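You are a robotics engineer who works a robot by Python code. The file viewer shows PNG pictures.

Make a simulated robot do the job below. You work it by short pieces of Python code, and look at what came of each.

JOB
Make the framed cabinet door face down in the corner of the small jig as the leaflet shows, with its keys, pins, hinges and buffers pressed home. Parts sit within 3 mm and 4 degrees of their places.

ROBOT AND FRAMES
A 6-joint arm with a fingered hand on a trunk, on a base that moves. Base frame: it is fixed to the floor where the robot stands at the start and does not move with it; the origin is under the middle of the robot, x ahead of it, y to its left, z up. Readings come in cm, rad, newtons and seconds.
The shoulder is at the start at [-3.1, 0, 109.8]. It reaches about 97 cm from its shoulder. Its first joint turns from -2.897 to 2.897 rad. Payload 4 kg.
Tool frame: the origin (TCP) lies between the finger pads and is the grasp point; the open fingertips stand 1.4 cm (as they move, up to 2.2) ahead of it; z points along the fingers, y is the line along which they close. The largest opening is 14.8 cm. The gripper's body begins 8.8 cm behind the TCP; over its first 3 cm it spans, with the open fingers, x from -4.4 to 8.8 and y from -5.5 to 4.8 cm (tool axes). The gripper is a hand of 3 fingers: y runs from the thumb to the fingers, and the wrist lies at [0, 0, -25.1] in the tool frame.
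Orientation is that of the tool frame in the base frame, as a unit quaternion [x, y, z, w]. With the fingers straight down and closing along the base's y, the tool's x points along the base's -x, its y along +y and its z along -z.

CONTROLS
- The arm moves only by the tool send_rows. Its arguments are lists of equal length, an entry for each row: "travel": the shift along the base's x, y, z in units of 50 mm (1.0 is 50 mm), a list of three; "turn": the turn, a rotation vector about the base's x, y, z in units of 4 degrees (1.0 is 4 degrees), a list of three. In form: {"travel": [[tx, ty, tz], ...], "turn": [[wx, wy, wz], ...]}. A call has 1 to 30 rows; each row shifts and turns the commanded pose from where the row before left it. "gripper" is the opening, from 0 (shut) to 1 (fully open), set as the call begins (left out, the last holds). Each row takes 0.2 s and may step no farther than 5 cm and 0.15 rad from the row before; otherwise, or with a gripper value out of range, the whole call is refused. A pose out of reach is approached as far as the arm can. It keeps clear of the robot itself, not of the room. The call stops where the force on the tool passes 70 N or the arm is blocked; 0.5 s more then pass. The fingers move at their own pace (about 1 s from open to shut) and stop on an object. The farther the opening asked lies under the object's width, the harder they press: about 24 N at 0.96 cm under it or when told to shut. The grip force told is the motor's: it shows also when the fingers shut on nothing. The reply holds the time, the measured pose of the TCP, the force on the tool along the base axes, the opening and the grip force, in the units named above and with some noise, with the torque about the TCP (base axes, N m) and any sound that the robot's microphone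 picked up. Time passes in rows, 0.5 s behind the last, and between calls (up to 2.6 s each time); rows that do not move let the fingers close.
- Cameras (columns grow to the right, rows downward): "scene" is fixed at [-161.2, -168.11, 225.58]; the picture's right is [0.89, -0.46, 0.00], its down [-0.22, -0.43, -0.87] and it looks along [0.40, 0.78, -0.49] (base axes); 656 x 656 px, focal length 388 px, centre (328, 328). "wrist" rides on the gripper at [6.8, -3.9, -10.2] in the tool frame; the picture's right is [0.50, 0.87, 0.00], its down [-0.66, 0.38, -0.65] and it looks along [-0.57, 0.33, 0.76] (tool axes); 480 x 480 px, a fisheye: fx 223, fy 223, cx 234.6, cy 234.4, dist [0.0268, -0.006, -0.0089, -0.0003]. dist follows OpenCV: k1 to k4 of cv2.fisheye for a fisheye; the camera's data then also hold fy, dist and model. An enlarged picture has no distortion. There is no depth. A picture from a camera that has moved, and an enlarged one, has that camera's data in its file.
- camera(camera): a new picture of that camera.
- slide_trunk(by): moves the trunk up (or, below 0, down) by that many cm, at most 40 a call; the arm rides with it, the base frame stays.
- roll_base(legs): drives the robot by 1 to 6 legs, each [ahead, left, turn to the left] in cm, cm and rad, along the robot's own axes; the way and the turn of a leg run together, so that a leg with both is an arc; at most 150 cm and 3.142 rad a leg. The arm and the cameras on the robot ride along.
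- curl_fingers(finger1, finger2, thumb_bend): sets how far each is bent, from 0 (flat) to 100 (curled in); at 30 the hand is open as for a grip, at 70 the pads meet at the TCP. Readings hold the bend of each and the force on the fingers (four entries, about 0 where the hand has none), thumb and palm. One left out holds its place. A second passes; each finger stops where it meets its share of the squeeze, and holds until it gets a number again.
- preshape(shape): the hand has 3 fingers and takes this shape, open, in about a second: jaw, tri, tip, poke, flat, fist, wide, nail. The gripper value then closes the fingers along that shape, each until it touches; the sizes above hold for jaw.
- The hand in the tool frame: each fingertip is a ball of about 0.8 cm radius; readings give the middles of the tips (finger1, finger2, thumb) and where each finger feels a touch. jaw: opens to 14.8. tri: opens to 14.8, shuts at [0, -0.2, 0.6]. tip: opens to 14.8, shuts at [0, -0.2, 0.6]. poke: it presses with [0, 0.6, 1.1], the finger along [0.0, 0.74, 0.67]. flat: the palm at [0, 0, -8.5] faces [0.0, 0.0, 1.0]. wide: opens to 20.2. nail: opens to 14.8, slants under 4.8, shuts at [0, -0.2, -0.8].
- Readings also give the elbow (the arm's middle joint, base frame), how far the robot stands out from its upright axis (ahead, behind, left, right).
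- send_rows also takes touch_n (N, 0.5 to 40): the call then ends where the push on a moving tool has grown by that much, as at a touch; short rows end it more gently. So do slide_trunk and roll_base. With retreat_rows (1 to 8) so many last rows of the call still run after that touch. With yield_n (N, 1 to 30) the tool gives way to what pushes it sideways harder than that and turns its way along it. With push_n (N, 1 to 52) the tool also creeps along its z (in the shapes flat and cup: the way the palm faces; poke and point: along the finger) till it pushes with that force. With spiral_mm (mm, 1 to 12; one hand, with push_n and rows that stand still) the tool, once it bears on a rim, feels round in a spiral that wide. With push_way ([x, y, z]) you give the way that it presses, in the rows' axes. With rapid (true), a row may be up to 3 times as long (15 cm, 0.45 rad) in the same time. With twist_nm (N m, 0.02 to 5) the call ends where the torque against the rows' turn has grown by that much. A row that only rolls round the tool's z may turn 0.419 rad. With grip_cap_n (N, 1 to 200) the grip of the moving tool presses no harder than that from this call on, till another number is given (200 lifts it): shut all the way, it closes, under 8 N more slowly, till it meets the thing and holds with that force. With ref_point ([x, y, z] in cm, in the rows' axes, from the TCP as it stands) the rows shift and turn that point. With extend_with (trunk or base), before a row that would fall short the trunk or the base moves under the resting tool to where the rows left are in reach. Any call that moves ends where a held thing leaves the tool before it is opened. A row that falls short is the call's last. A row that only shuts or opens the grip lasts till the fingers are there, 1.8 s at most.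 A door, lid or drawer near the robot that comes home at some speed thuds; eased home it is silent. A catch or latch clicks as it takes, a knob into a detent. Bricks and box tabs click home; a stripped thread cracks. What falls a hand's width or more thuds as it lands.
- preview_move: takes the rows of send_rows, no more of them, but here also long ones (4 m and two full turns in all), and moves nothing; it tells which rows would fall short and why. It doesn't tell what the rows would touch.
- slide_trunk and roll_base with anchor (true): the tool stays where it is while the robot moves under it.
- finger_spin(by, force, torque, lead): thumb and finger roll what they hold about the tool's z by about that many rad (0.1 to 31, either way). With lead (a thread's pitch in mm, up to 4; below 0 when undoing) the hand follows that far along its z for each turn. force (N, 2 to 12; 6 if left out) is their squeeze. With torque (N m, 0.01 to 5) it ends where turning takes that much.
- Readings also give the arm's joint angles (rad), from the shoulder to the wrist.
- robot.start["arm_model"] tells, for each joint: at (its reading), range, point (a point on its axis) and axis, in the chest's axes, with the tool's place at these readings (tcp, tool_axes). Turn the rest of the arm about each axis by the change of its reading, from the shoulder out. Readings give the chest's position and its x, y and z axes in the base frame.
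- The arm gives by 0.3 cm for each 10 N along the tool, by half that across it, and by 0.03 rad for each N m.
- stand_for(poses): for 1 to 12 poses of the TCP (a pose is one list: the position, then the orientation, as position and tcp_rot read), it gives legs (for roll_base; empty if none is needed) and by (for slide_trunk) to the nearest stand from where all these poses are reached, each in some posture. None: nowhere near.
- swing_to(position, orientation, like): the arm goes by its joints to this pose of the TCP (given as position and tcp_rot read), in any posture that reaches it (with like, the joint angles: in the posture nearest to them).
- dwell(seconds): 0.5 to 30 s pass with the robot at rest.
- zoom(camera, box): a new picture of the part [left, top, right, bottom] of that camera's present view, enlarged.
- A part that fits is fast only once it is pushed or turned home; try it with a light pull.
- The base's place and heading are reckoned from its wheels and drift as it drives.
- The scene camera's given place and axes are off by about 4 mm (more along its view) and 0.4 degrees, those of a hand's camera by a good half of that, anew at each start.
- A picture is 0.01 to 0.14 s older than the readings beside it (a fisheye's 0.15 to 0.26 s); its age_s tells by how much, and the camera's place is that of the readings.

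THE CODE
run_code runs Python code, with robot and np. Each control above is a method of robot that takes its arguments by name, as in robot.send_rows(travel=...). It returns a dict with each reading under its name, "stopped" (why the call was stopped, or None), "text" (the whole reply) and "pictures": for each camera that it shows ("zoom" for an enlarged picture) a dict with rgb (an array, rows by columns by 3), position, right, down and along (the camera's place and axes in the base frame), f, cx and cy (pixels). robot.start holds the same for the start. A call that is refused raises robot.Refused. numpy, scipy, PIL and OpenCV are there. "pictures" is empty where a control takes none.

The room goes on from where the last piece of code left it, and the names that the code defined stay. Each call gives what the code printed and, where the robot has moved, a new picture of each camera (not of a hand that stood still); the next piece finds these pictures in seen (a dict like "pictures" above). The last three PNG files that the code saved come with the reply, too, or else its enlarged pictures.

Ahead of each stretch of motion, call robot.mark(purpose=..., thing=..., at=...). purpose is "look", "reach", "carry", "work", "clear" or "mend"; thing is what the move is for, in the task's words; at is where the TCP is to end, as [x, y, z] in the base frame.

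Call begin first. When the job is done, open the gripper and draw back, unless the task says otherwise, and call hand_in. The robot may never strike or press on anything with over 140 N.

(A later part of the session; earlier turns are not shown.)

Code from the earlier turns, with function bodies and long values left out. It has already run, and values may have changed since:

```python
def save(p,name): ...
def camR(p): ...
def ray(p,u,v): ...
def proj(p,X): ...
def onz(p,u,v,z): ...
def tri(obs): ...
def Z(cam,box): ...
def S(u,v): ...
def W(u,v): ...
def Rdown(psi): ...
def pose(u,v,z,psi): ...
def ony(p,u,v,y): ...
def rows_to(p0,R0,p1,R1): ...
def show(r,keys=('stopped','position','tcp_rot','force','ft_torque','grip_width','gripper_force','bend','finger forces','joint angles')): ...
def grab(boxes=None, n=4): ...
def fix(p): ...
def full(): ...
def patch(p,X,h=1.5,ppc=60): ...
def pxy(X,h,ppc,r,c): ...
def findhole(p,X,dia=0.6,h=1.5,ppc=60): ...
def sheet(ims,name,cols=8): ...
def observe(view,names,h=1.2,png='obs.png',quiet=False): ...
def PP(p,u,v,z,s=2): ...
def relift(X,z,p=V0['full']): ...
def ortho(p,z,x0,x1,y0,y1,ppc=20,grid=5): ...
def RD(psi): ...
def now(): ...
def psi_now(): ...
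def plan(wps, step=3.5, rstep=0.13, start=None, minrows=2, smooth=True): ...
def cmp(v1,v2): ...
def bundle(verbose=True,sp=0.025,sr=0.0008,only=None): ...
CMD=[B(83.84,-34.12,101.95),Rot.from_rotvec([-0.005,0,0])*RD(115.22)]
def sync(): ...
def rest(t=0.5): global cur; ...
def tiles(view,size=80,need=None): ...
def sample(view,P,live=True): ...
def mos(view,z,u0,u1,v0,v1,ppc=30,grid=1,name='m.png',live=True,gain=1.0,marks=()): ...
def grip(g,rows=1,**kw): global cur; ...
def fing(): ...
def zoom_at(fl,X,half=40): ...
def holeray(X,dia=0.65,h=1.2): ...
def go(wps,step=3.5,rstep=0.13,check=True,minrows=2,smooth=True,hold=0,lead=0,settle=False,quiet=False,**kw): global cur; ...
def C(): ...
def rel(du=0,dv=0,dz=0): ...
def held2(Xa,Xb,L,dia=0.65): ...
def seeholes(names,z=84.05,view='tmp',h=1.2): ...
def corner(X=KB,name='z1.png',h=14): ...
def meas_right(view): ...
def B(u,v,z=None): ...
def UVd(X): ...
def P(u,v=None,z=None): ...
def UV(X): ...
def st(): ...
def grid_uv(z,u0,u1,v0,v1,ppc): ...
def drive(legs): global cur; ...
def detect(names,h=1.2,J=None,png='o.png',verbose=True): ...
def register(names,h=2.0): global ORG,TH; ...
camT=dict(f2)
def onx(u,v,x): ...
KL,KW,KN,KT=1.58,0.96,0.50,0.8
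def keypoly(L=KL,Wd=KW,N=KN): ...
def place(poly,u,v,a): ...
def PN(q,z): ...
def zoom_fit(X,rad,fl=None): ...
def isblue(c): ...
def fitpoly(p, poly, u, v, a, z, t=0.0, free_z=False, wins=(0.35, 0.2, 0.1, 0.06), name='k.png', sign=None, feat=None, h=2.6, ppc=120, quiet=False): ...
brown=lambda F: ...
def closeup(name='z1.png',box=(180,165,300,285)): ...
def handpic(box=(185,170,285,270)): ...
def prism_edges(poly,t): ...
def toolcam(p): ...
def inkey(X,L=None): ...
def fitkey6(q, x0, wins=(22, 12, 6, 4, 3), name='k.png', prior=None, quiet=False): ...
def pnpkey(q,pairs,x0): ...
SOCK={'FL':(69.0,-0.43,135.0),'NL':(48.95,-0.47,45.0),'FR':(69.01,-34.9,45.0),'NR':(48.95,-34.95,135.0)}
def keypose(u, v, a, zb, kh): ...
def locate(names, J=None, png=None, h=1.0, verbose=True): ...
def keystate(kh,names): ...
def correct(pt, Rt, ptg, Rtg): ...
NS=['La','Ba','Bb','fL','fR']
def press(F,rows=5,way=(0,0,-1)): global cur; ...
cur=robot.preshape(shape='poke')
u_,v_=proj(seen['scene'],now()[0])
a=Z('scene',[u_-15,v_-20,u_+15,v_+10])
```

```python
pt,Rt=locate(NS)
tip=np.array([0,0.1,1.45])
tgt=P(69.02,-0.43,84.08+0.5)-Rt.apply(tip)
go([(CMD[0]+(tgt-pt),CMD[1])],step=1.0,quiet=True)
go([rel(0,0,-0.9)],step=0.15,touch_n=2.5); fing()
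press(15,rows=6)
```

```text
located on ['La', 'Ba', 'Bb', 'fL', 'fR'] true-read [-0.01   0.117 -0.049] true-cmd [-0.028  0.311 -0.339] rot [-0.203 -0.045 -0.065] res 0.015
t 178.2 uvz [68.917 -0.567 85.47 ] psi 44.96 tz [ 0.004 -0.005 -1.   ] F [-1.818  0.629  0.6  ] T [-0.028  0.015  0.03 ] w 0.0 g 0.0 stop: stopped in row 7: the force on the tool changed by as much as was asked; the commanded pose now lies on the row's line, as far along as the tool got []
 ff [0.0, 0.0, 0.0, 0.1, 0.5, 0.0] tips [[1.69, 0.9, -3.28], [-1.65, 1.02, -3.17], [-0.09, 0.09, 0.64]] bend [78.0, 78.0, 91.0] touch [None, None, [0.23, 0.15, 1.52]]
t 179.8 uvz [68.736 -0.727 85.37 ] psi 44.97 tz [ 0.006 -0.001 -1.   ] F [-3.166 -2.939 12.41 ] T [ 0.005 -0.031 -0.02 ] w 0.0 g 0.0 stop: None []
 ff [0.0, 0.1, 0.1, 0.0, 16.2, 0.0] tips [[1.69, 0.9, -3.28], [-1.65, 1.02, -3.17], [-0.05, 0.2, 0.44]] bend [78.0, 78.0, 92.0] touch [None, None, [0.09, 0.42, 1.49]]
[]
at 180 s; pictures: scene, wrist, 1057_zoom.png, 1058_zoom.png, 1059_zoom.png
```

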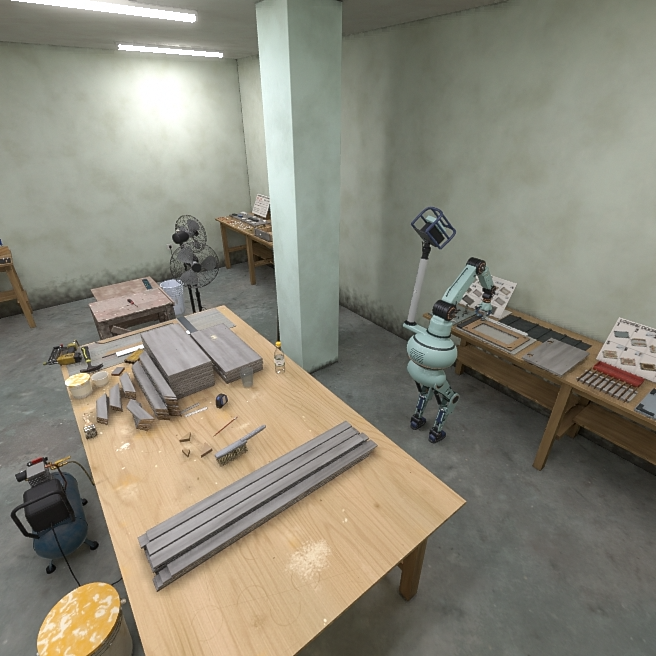

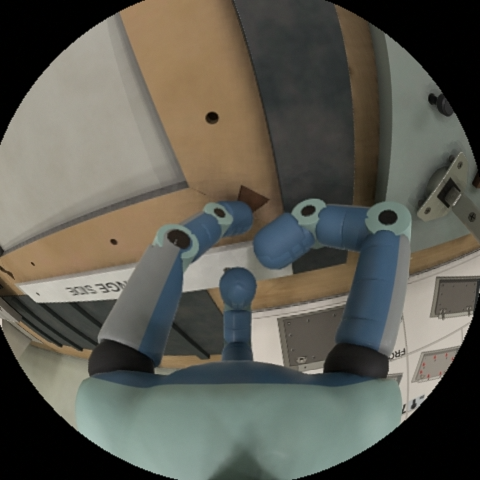

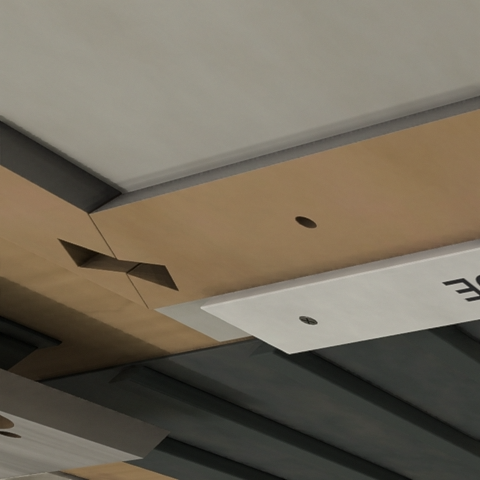

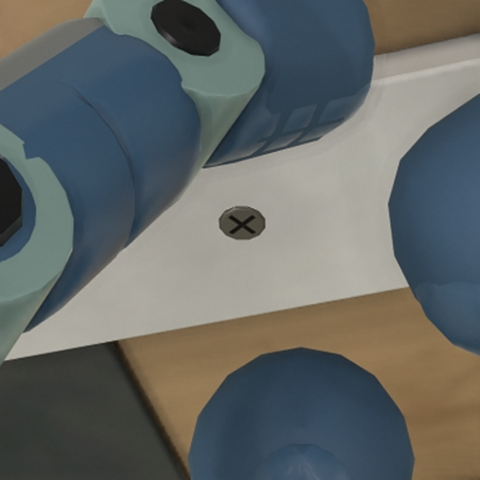

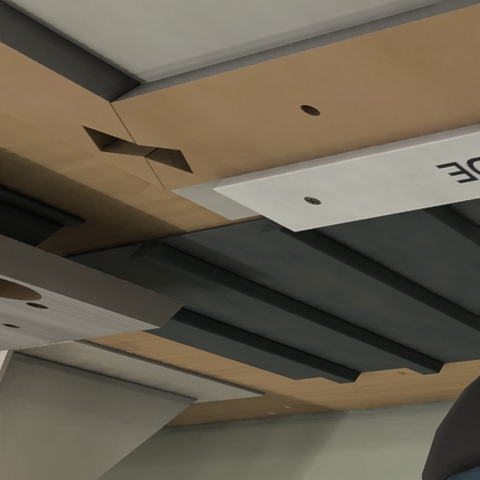

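```python
press(30,rows=6); print(cur['text'][-300:]); print([k for k in cur if k not in robot.start])
closeup('z1.png',(190,160,290,260))
```

```text
t 181.5 uvz [68.722 -0.745 85.33 ] psi 45.08 tz [ 0.011 -0.001 -1.   ] F [-5.889 -4.536 28.05 ] T [0.07  0.049 0.01 ] w 0.0 g 0.1 stop: None []
 ff [0.0, 0.0, 0.0, 0.1, 30.2, 0.0] tips [[1.69, 0.9, -3.28], [-1.65, 1.02, -3.17], [-0.05, 0.2, 0.44]] bend [78.0, 78.0, 92.0] touch [None, None, [0.23, 0.45, 1.39]]
[]
w a turn about the tool's z of: [3.665, -2.269]
trunk travel left (down, up): [-25.0, 6.7]
robot x, y, heading: [18.11, 1.22, 0.184]
stands out: [58.6, 29.4, 35.5, 26.0]
chest position: [12.23, 0.34, 110.36]
chest axes: [[0.9719, 0.1796, -0.1519], [-0.1816, 0.9834, 0.0004], [0.1495, 0.0272, 0.9884]]
['mean force', 'touch', "joints allow a turn about the tool's z of"]
at 182 s; pictures: scene, wrist, z1.png
```

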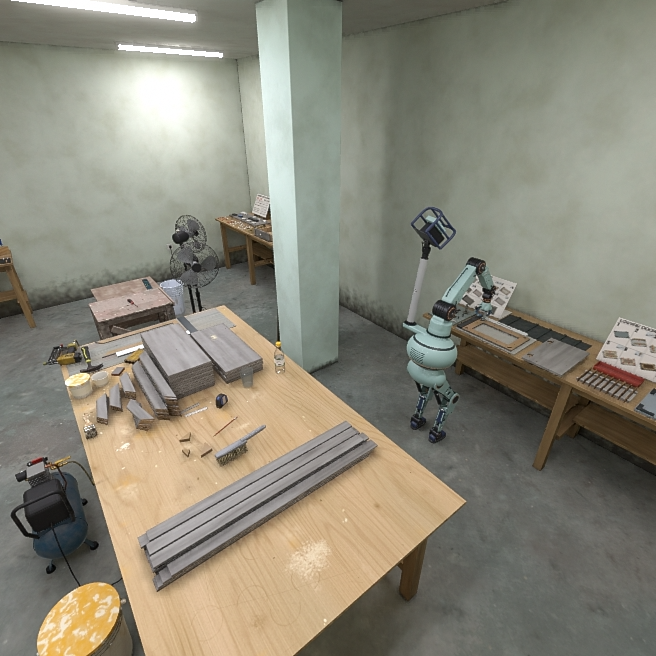

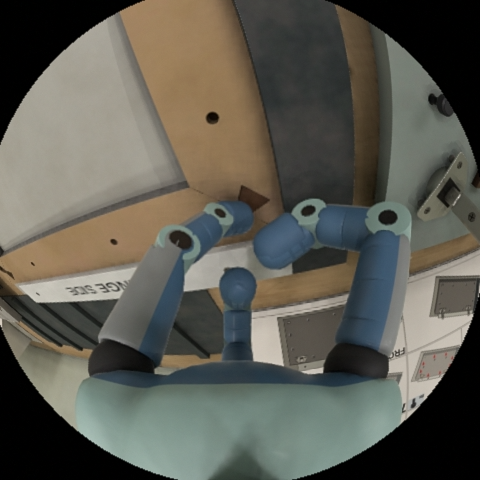

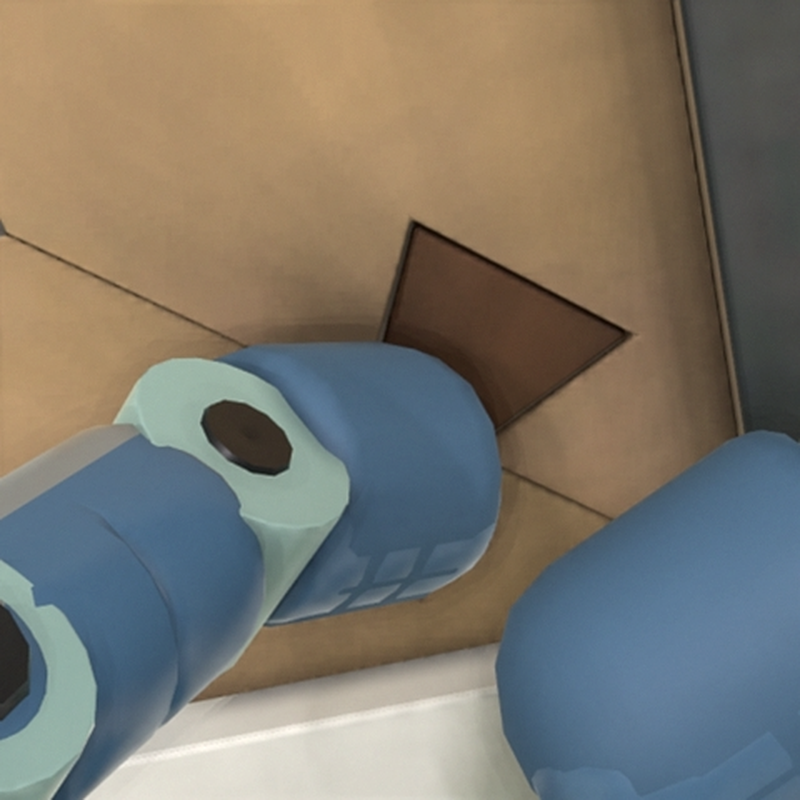

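```python
robot.mark(purpose='reach',thing='key',at=P(51.4,19.5,84.3).tolist())
go([rel(0,0,1.5),(P(65,0.5,90),RD(38))],step=2.0,quiet=True)
cur=robot.preshape(shape='nail')
go([(P(55,12,90.5),RD(15)),(P(51.4,19.4,88.0),RD(0))],gripper=0.245,step=2.6,settle=True); fing()
print('err',UV(now()[0])-C())
pz=zoom_fit(P(50.8,19.5,85.0),3.0)
kB=fitpoly(pz,keypoly(),50.8,19.5,90,85.0,t=KT,free_z=True,feat=brown,sign=-1)
mos('V24',84.5,52,76,10,34,ppc=40,gain=1.3);
```

```text
t 187.3 uvz [51.365 19.47  87.63 ] psi 0.43 tz [-0.004 -0.001 -1.   ] F [-0.005 -0.426 -0.04 ] T [ 0.018 -0.013  0.02 ] w 3.6 g 0.1 stop: None []
 ff [0.0, 0.0, 0.1, 0.0, 0.0, 0.0] tips [[2.3, 1.34, -0.77], [-2.26, 1.32, -0.76], [0.01, -2.64, -0.77]] bend [65.0, 64.0, 54.0] touch None
err [-0.035  0.07  -0.37 ]
fit [50.804 19.354 90.246 84.916] n 126 inl 109 med 0.007
at 187 s; pictures: scene, wrist, k.png, m.png
```

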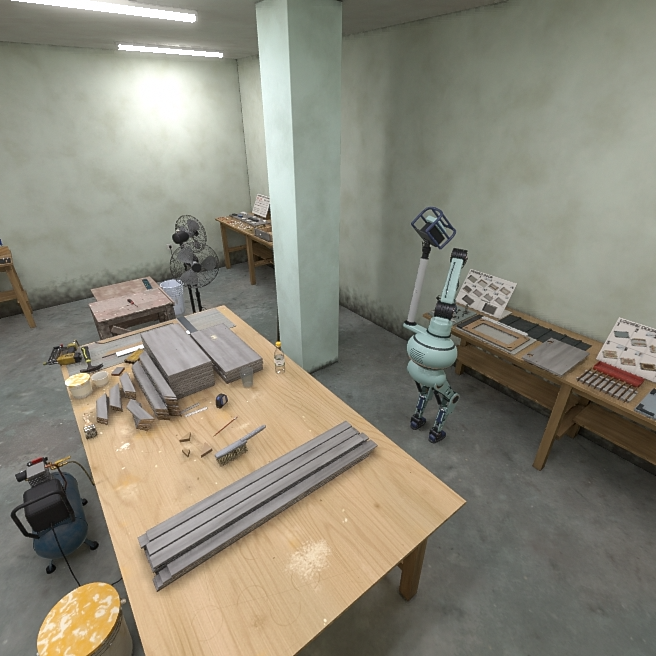

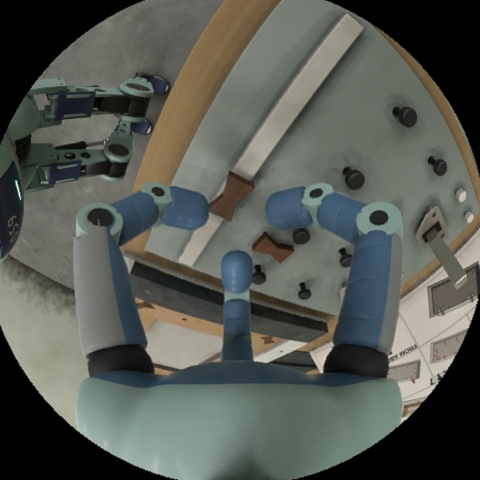

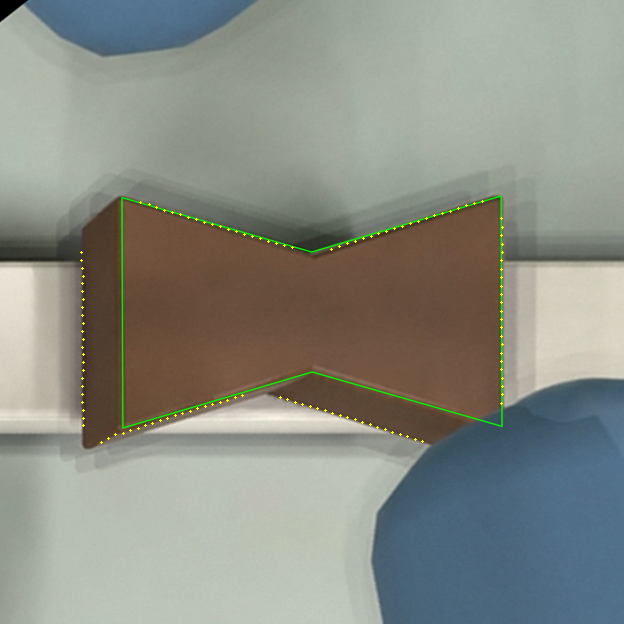

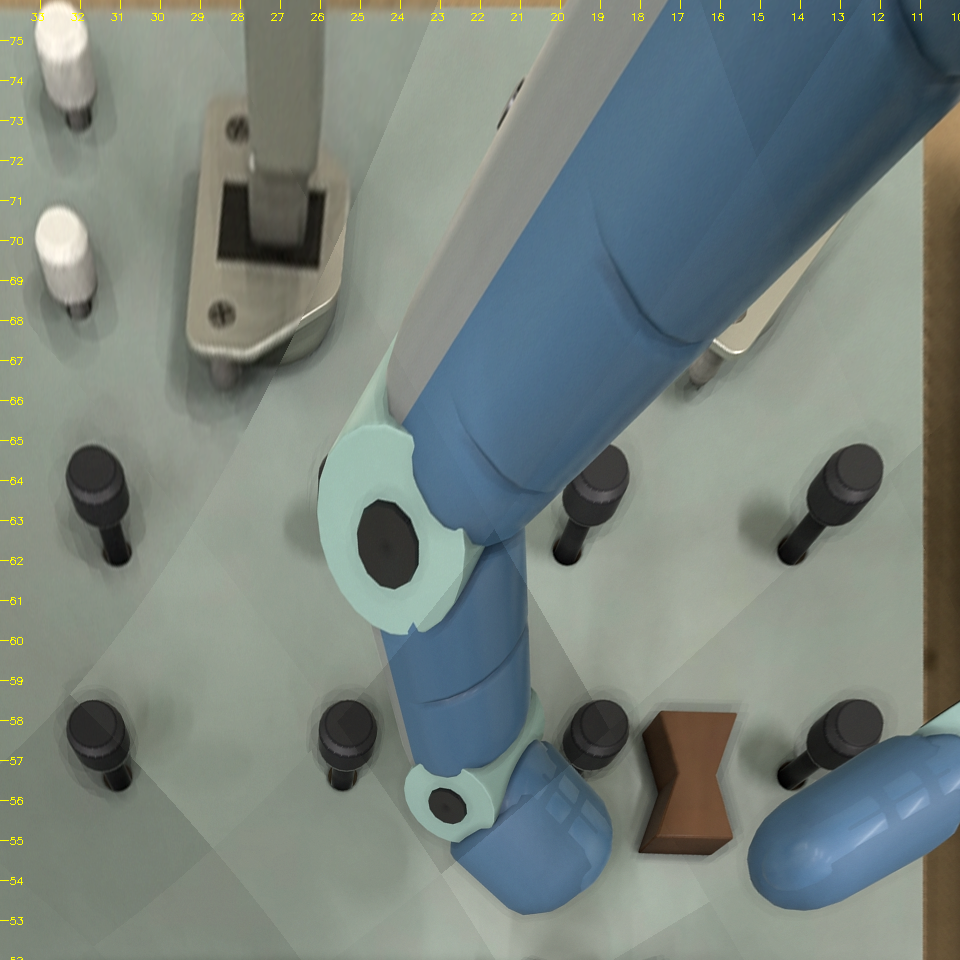

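```python
def resync(): CMD[0]=now()[0].copy()
resync()
go([(P(kB[0]+0.55,kB[1]+0.05,85.3),RD(0))],step=1.2,quiet=True)
go([(P(kB[0]+0.55,kB[1]+0.05,kB[3]-0.65),RD(0))],step=0.4,touch_n=2.5); fing()
grip(0.0,rows=5,grip_cap_n=5); fing()
robot.mark(purpose='carry',thing='key',at=P(48.95,-0.5,84.3).tolist())
go([rel(0,0,2.6)],step=0.8,settle=True); fing()
q,z=handpic(); q=toolcam(z); kh=fitkey6(q,np.r_[-0.15,-0.55,-0.6,np.radians([6,0,0])])
```

```text
t 189.5 uvz [51.295 19.533 84.3  ] psi 0.43 tz [-0.004 -0.001 -1.   ] F [-0.65  -0.798 -0.3  ] T [ 0.018 -0.013 -0.01 ] w 3.6 g 0.0 stop: None []
 ff [0.0, 0.1, 0.0, 0.1, 0.1, 0.0] tips [[2.3, 1.34, -0.77], [-2.26, 1.32, -0.76], [0.01, -2.64, -0.77]] bend [65.0, 64.0, 54.0] touch None
t 191.7 uvz [51.283 19.525 84.32 ] psi 0.43 tz [-0.004 -0.001 -1.   ] F [0.234 0.232 0.09 ] T [-0.005  0.031 -0.03 ] w 1.53 g 3.6 stop: None []
 ff [1.6, 2.5, 0.1, 0.1, 1.9, 0.1] tips [[1.24, 0.82, -0.9], [-1.07, 0.63, -0.96], [-0.07, -1.7, -0.97]] bend [72.0, 73.0, 58.0]
 ff [1.6, 2.5, 0.1, 0.1, 1.9, 0.1] tips [[1.24, 0.82, -0.9], [-1.07, 0.63, -0.96], [-0.07, -1.7, -0.97]] bend [72.0, 73.0, 58.0] touch [[0.6, 0.5, -0.93], [-0.58, 0.04, -0.63], [-0.2, -1.05, -0.69]]
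t 193.5 uvz [51.301 19.512 86.9  ] psi 0.43 tz [-0.004 -0.001 -1.   ] F [ 0.037 -0.078 -0.02 ] T [-0.006  0.021 -0.05 ] w 1.48 g 3.3 stop: None []
 ff [1.5, 2.8, 0.1, 0.1, 2.3, 0.0] tips [[1.05, 0.78, -0.8], [-1.07, 0.63, -0.96], [-0.07, -1.7, -0.97]] bend [72.0, 73.0, 58.0] touch [[0.49, 0.44, -0.81], [-0.6, 0.09, -0.66], [-0.26, -1.05, -0.59]]
key in hand [ 0.047 -0.296 -0.594] rot deg [-1.922  6.32   5.862] n 43 inl 29
at 194 s; pictures: scene, wrist, k.png
```

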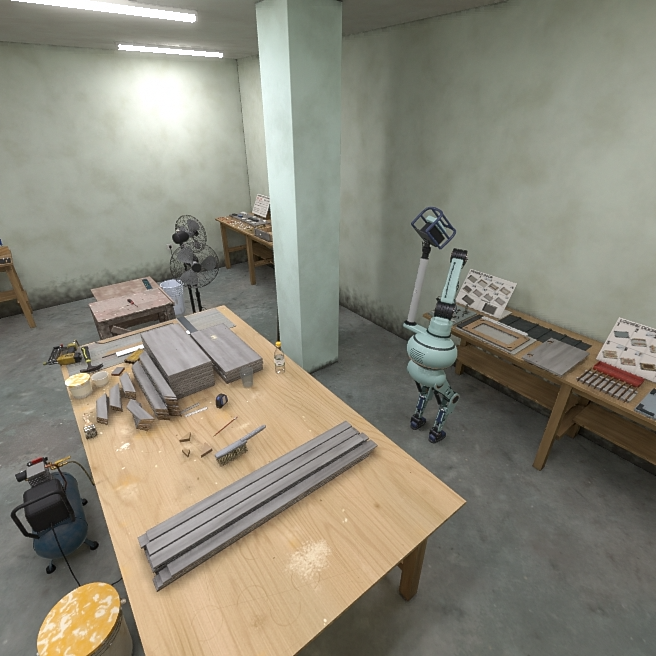

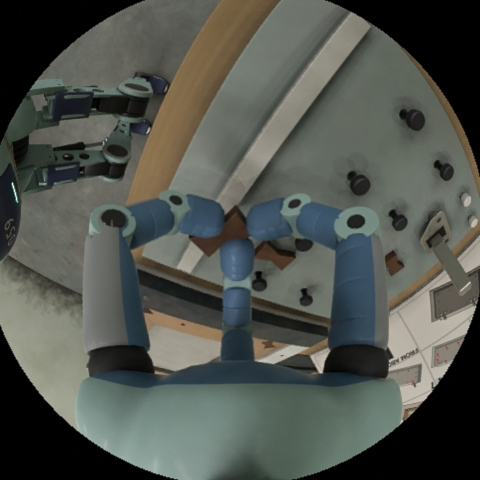

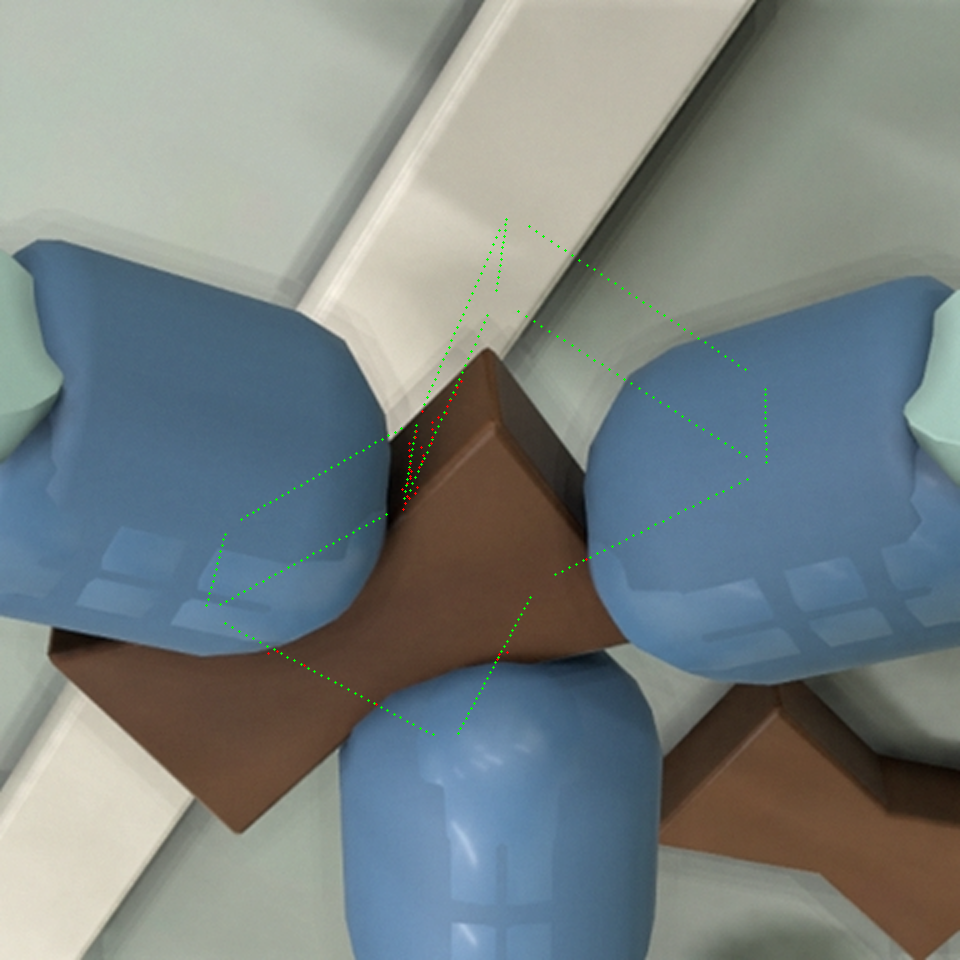

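```python
x=pnpkey(q,[((KL,-KW,0),(247,211)),((KL,-KW,KT),(243,174)),((-KL,-KW,0),(24,329)),((-KL,KW,0),(119,416))],[-0.7,-0.4,-0.6,0,0,0.5])
kh=fitkey6(q,x,wins=(8,5,3))
```

```text
[-0.821 -0.624 -0.862] [ 2.417 -1.584 28.689] 1.772855573219374
key in hand [-0.803 -0.646 -0.892] rot deg [ 2.067 -1.308 28.092] n 131 inl 100
at 194 s; pictures: k.png
```

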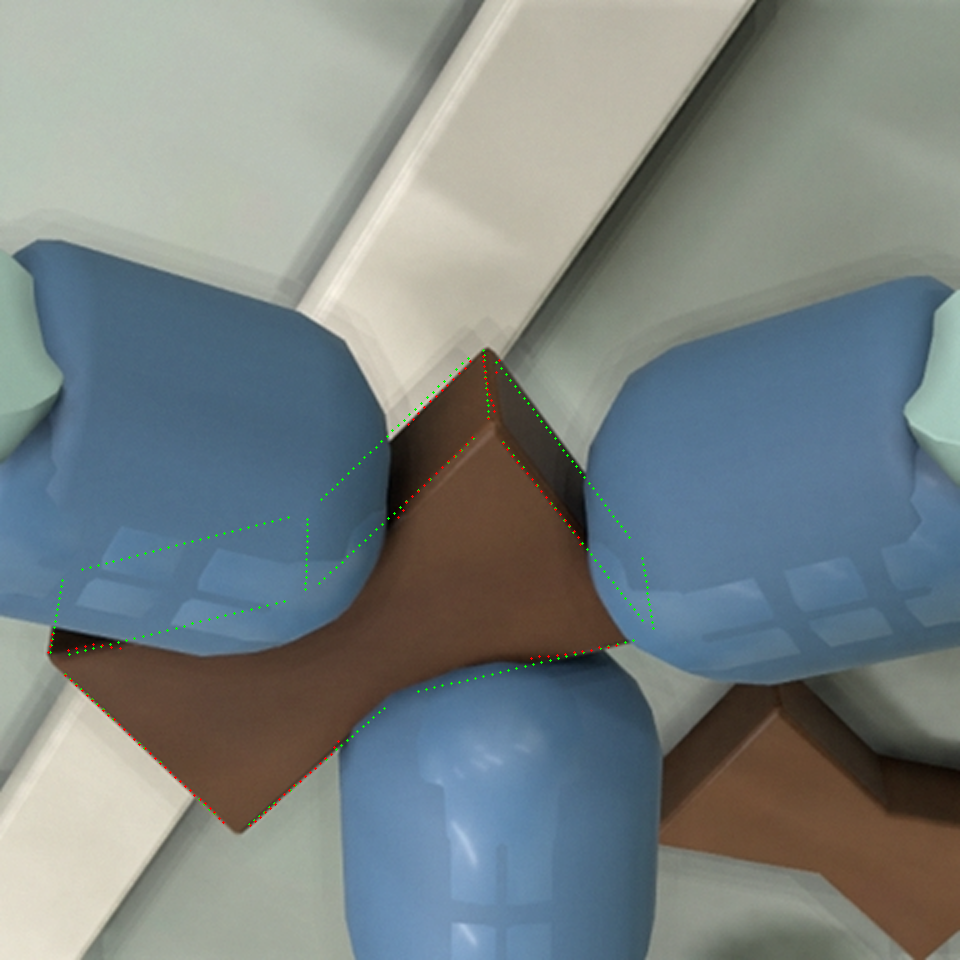

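```python
pt,Rt=keypose(48.97,-0.46,225,87.4,kh); print(UV(pt))
go([(P(51,17.5,89.2),RD(15)),(P(49.5,7,89.5),RD(90)),(pt,Rt)],step=2.6,rstep=0.14,settle=True); fing(); print(cur['joint angles'])
q,z=handpic(); q=toolcam(z); kh2=fitkey6(q,kh,wins=(12,6,4,3))
NS=['La','Lb','Fa','Fb']
def fixed_by(pt,Rt,p):
    q={k:p[k] for k in ('rgb','f','cx','cy')}; q['position']=pt+Rt.apply(camT['position']); q['right'],q['down'],q['along']=(Rt.as_matrix()@camR(camT)).T; return q
def sockfit(nm,pt,Rt):
    u,v,a=SOCK[nm]; pz=fixed_by(pt,Rt,zoom_fit(P(u,v,84.08),2.8))
    return fitpoly(pz,keypoly(1.65,1.03,0.56),u,v,a,84.08,wins=(0.2,0.1,0.06),name='s.png')
pt,Rt=keystate(kh2,NS); sockfit('NL',pt,Rt)
```

```text
[48.081 -1.042 87.345]
t 198.9 uvz [47.917 -0.81  87.36 ] psi 163.38 tz [-0.041 -0.002 -0.999] F [-0.4   -0.081 -0.03 ] T [-0.013 -0.018  0.01 ] w 1.44 g 3.3 stop: None []
 ff [1.2, 3.0, 0.1, 0.0, 2.9, 0.1] tips [[1.05, 0.78, -0.8], [-1.01, 0.54, -1.0], [-0.05, -1.7, -0.77]] bend [72.0, 74.0, 58.0] touch [[0.59, 0.47, -0.74], [-0.59, -0.08, -0.58], [-0.25, -1.0, -0.6]]
[-0.028, 0.236, 0.0, 2.37, -0.012, 0.424, -2.806]
key in hand [-0.789 -0.687 -0.847] rot deg [ 4.877  0.551 28.034] n 152 inl 107
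located on ['La', 'Lb', 'Fa'] true-read [ 0.085 -0.059 -0.09 ] true-cmd [-0.079  0.173 -0.075] rot [-0.115 -0.106  0.322] res 0.004
key underside at [48.942 -0.35  87.281] axis 45.40 tilt [ 1.565 -3.11 ]
fit [48.93 -0.45 45.02 84.08] n 88 inl 88 med 0.004
at 199 s; pictures: scene, wrist, k.png, s.png
```

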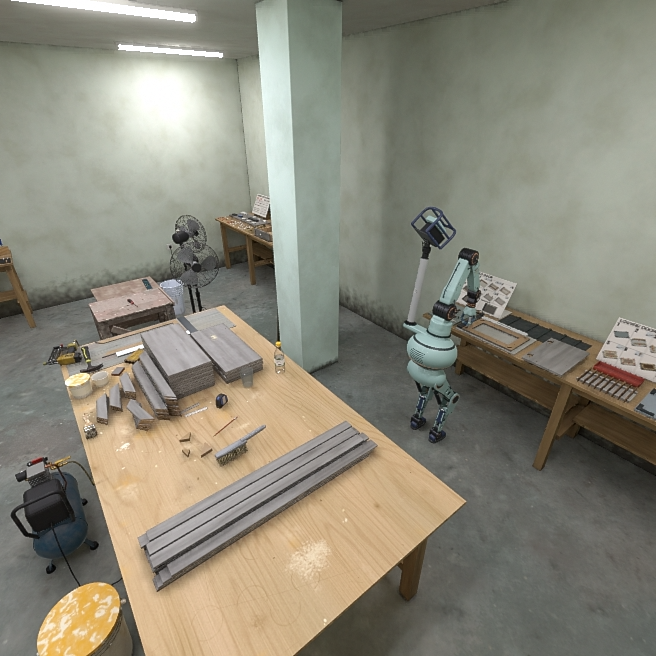

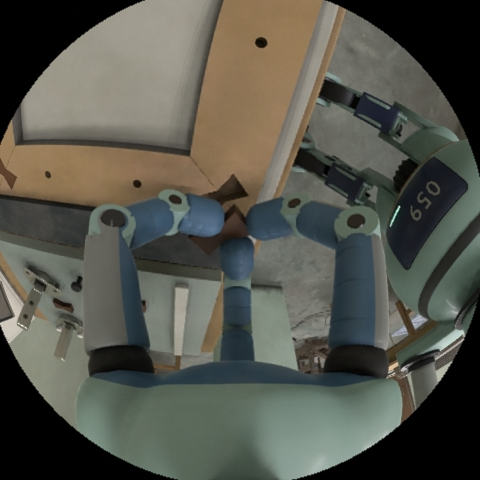

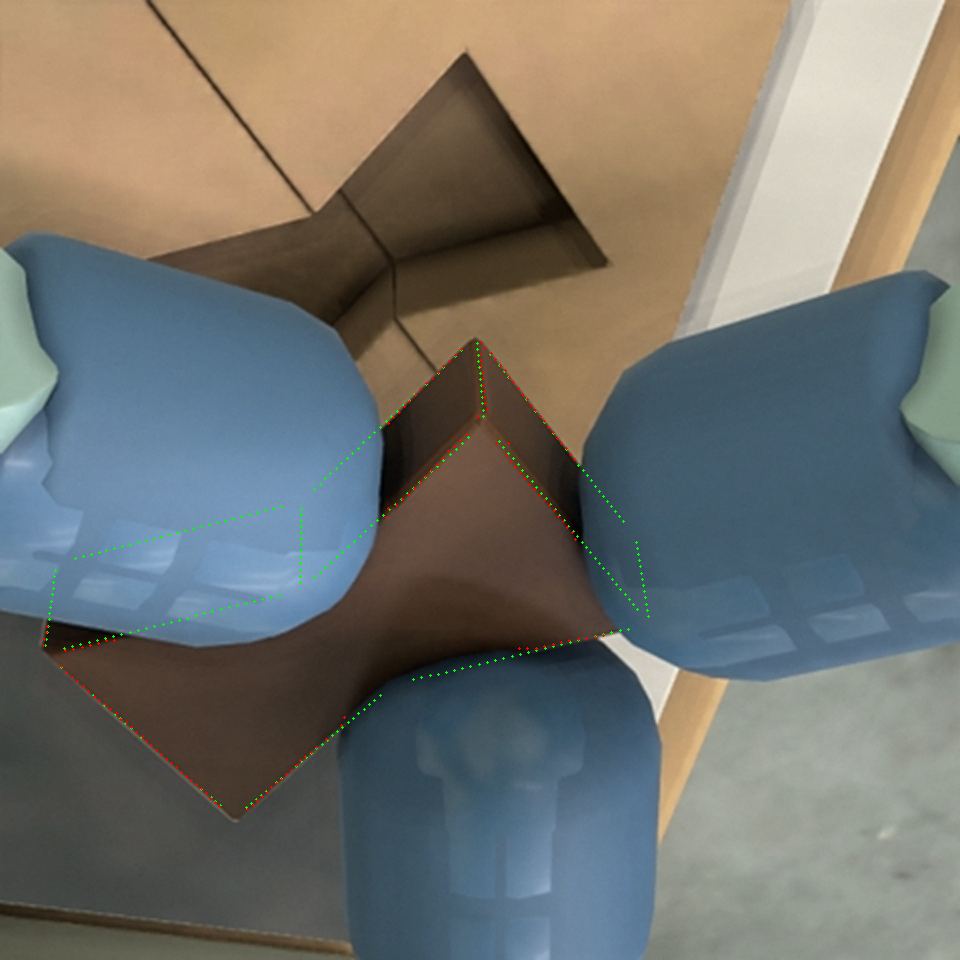

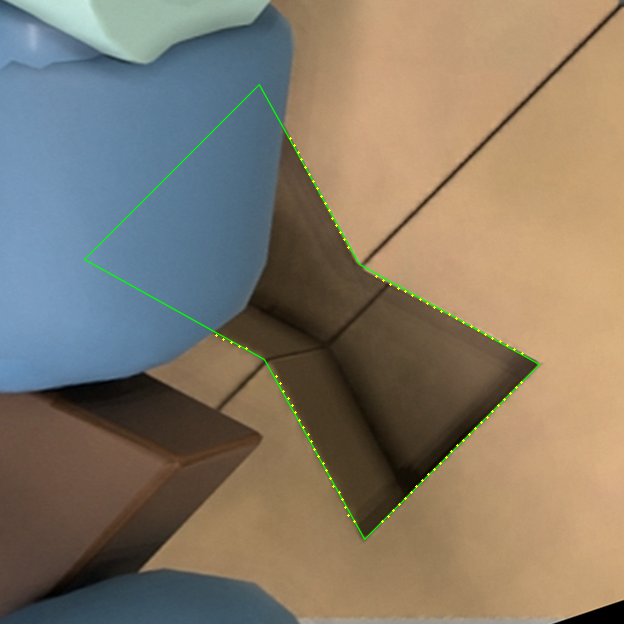

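```python
SOCK['NL']=(48.94,-0.44,45.0); kh=kh2
ptg,Rtg=keypose(48.94,-0.44,225,84.5,kh)
go([correct(pt,Rt,ptg,Rtg)],step=0.8,touch_n=2.5,settle=True); fing()
q,z=handpic(); q=toolcam(z); kh=fitkey6(q,kh,wins=(12,6,4,3))
pt,Rt=keystate(kh,NS)
```

```text
t 201.0 uvz [48.094 -1.014 84.44 ] psi 163.07 tz [-0.066  0.058 -0.996] F [-0.205  0.047  0.05 ] T [-0.033 -0.014 -0.01 ] w 1.44 g 3.7 stop: None []
 ff [1.3, 3.1, 0.0, 0.0, 3.0, 0.1] tips [[1.05, 0.78, -0.8], [-1.01, 0.54, -1.0], [-0.05, -1.7, -0.77]] bend [72.0, 74.0, 58.0] touch [[0.59, 0.49, -0.84], [-0.6, 0.01, -0.58], [-0.22, -1.14, -0.56]]
key in hand [-0.739 -0.704 -0.916] rot deg [ 5.23   0.294 27.884] n 150 inl 105
located on ['La', 'Fa'] true-read [-0.042 -0.02  -0.039] true-cmd [-0.024  0.091 -0.161] rot [ 0.015 -0.38   0.454] res 0.002
key underside at [49.005 -0.576 84.485] axis 45.27 tilt [0.69  0.167]
at 201 s; pictures: scene, wrist, k.png
```

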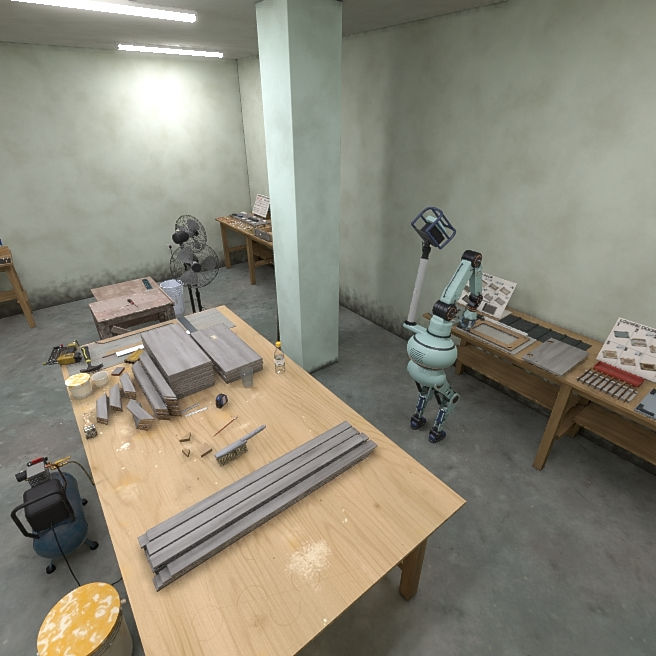

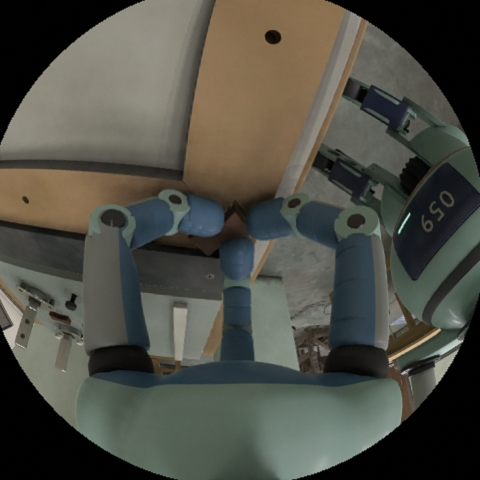

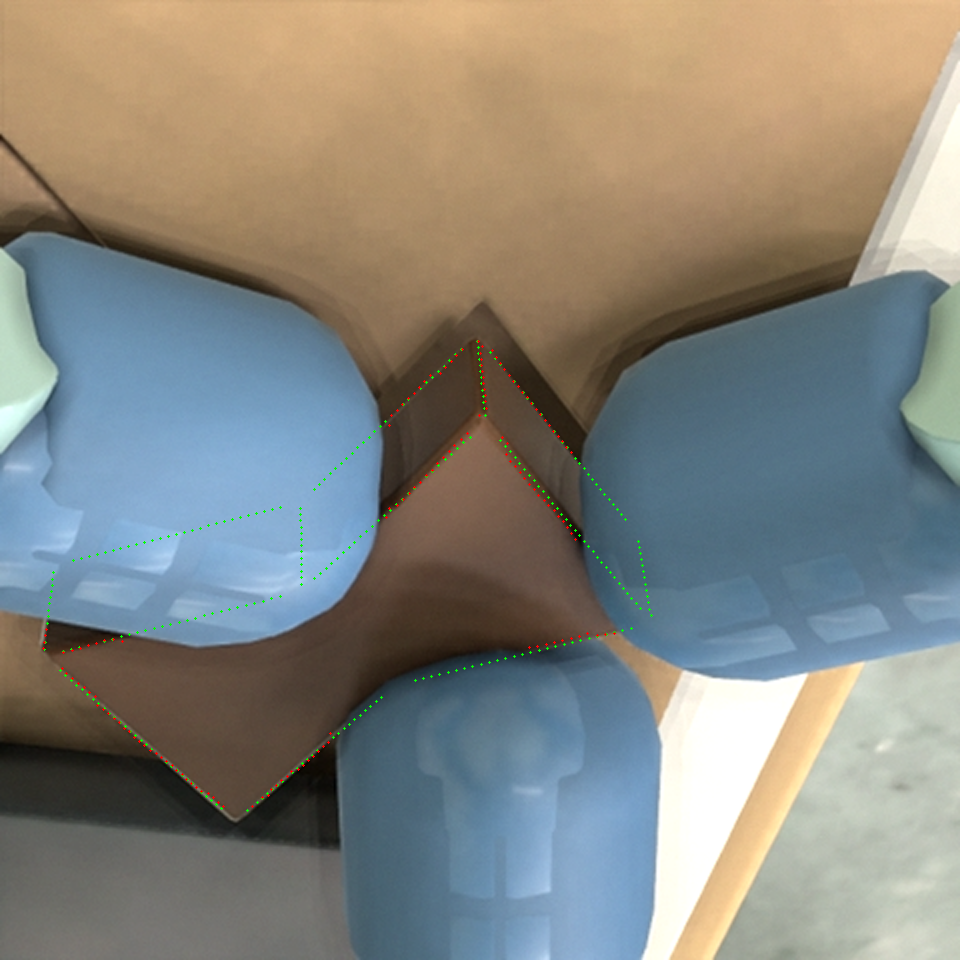

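```python
kh=(kh+kh2)/2
ptg,Rtg=keypose(48.94,-0.43,225,84.25,kh)
go([correct(pt,Rt,ptg,Rtg)],step=0.15,touch_n=2,quiet=True)
if not cur['stopped']: go([rel(0,0,-0.45)],step=0.1,touch_n=2,settle=True)
else: rest(); st()
fing()
q,z=handpic(); q=toolcam(z); kh2=fitkey6(q,kh,wins=(12,6,4,3))
pt,Rt=keystate(kh2,NS); closeup()
```

```text
t 204.0 uvz [47.973 -0.84  84.06 ] psi 162.65 tz [-0.078  0.055 -0.995] F [0.282 0.102 0.5  ] T [-0.002 -0.01  -0.01 ] w 1.44 g 3.8 stop: stopped in row 6: the force on the tool changed by as much as was asked; the commanded pose now lies on the row's line, as far along as the tool got []
 ff [1.3, 2.9, 0.1, 0.1, 3.4, 0.0] tips [[1.13, 0.81, -0.76], [-0.93, 0.6, -0.93], [0.03, -1.7, -0.92]] bend [72.0, 74.0, 58.0] touch [[0.63, 0.48, -0.79], [-0.55, 0.02, -0.54], [-0.25, -1.17, -0.5]]
key in hand [-0.724 -0.688 -0.955] rot deg [ 6.476 -1.081 26.989] n 158 inl 98
located on ['La', 'Fa'] true-read [-0.015 -0.03  -0.007] true-cmd [-0.056  0.133 -0.007] rot [ 0.153 -0.144  0.171] res 0.001
key underside at [48.925 -0.423 84.164] axis 45.61 tilt [1.765 0.723]
at 204 s; pictures: scene, wrist, k.png, z1.png
```

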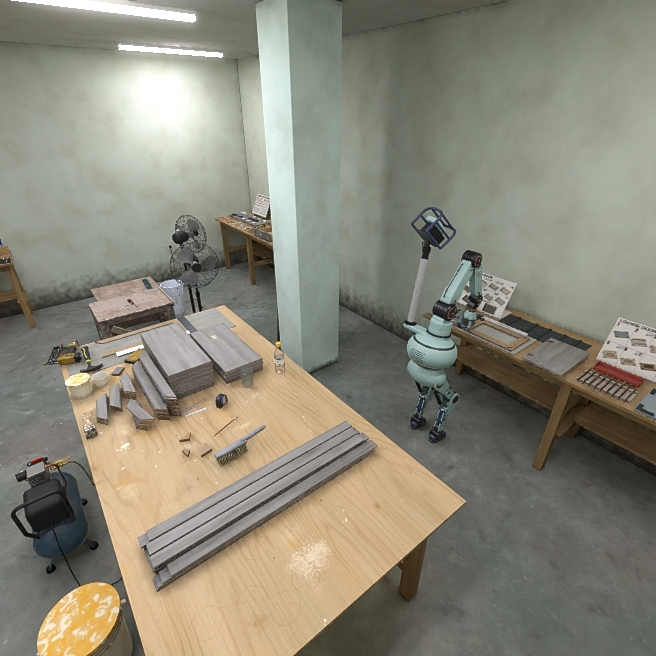

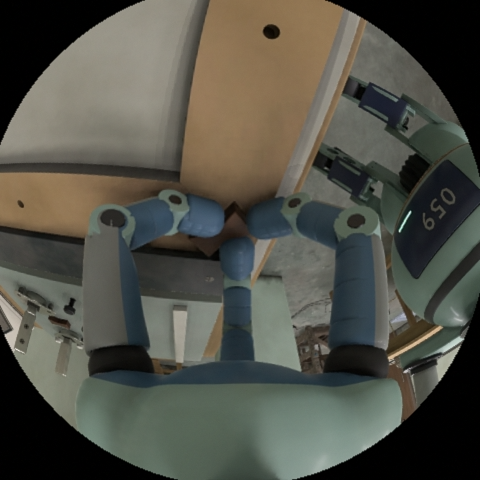

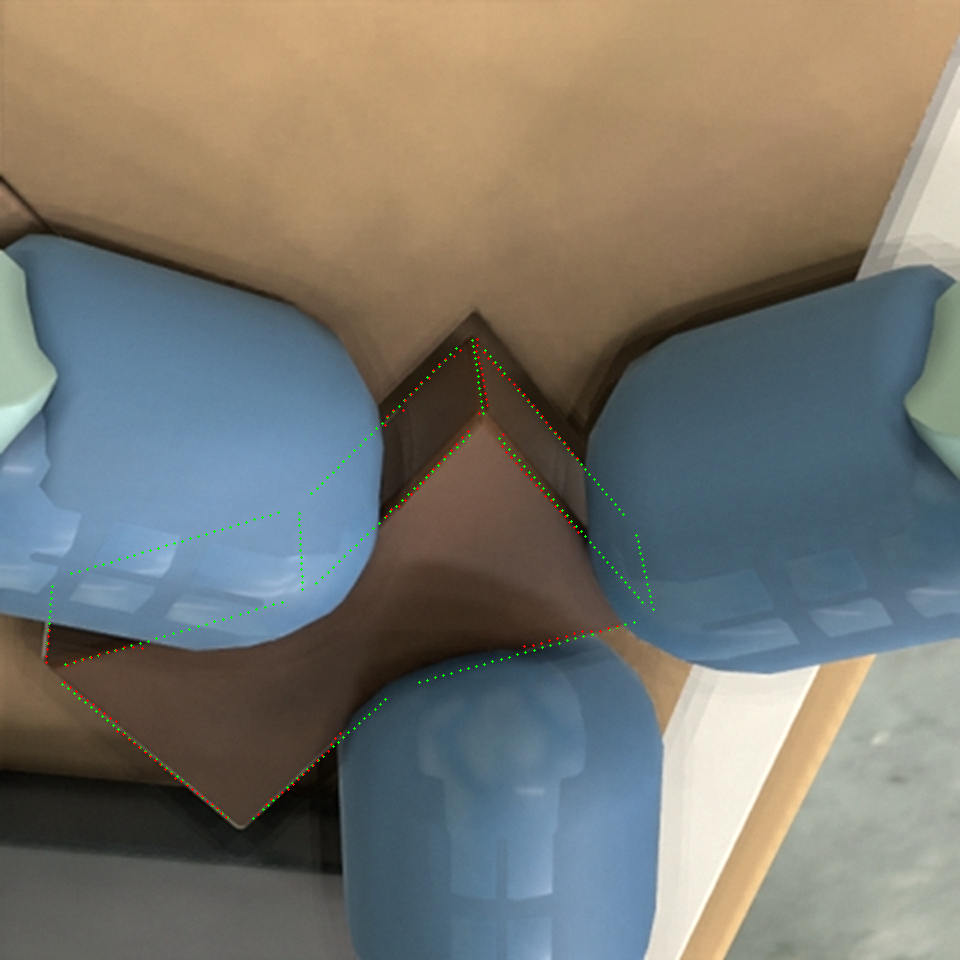

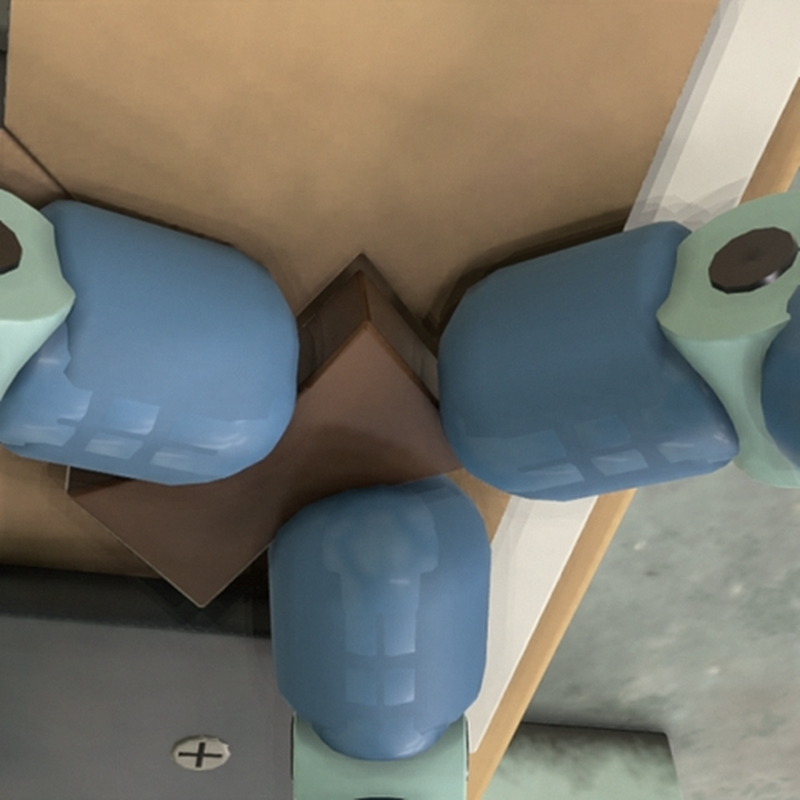

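```python
go([rel(0,0,0.0)],gripper=0.16,minrows=1,quiet=True); rest(); st(); fing(); closeup()
```

```text
t 205.5 uvz [47.963 -0.838 84.06 ] psi 162.65 tz [-0.078  0.055 -0.995] F [-0.095 -0.135  0.36 ] T [ 0.011 -0.053  0.04 ] w 2.28 g 0.0 stop: None []
 ff [0.1, 0.1, 0.0, 0.1, 0.7, 0.0] tips [[1.57, 0.92, -0.8], [-1.32, 0.74, -0.88], [-0.06, -2.22, -0.92]] bend [70.0, 72.0, 55.0] touch [None, None, [-0.07, -2.36, -0.12]]
at 205 s; pictures: scene, wrist, z1.png
```

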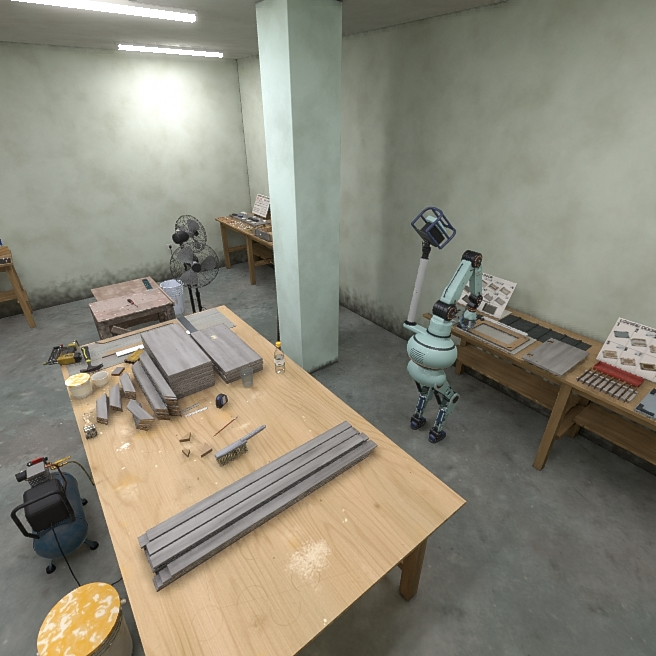

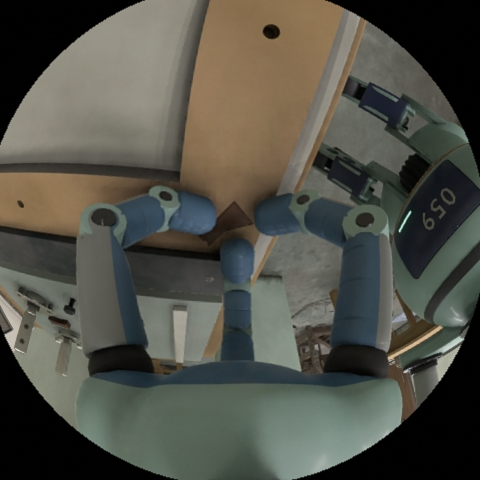

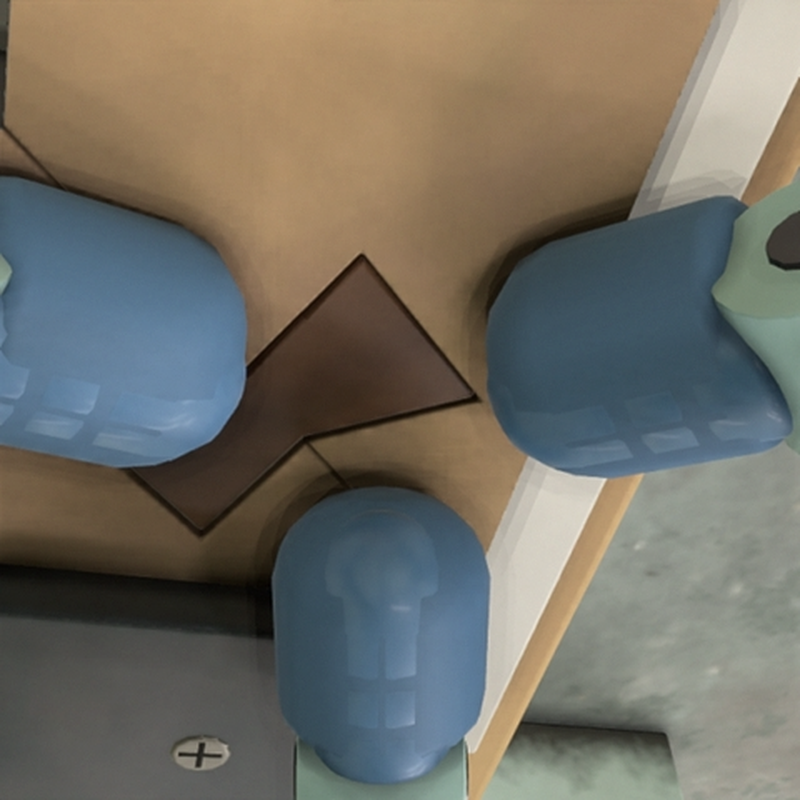

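```python
robot.mark(purpose='reach',thing='key',at=P(56.6,16.4,83.8).tolist())
go([rel(0,0,1.6)],step=1.0,quiet=True)
go([(P(51,6,89),RD(170)),(P(56.4,16.3,88.2),RD(178.7))],gripper=0.29,step=2.6,settle=True); fing()
print('err',UV(now()[0])-C())
pz=zoom_fit(P(56.8,16.3,84.5),3.0)
kC=fitpoly(pz,keypoly(),56.8,16.3,-1.3,84.5,t=KT,free_z=True,feat=brown,sign=-1)
mos('V25',86.0,50,68,8,30,ppc=45,gain=1.3);
```

```text
t 209.2 uvz [56.402 16.448 88.24 ] psi 179.12 tz [ 0. -0. -1.] F [0.159 0.205 0.26 ] T [ 0.01  -0.002  0.01 ] w 4.49 g 0.0 stop: None []
 ff [0.0, 0.0, 0.1, 0.1, 0.0, 0.1] tips [[2.43, 1.39, -0.75], [-2.52, 1.48, -0.68], [0.04, -3.01, -0.81]] bend [62.0, 62.0, 51.0] touch None
err [0.002 0.148 0.04 ]
fit [56.77  16.547 -1.394 84.026] n 126 inl 122 med 0.006
at 209 s; pictures: scene, wrist, k.png, m.png
```

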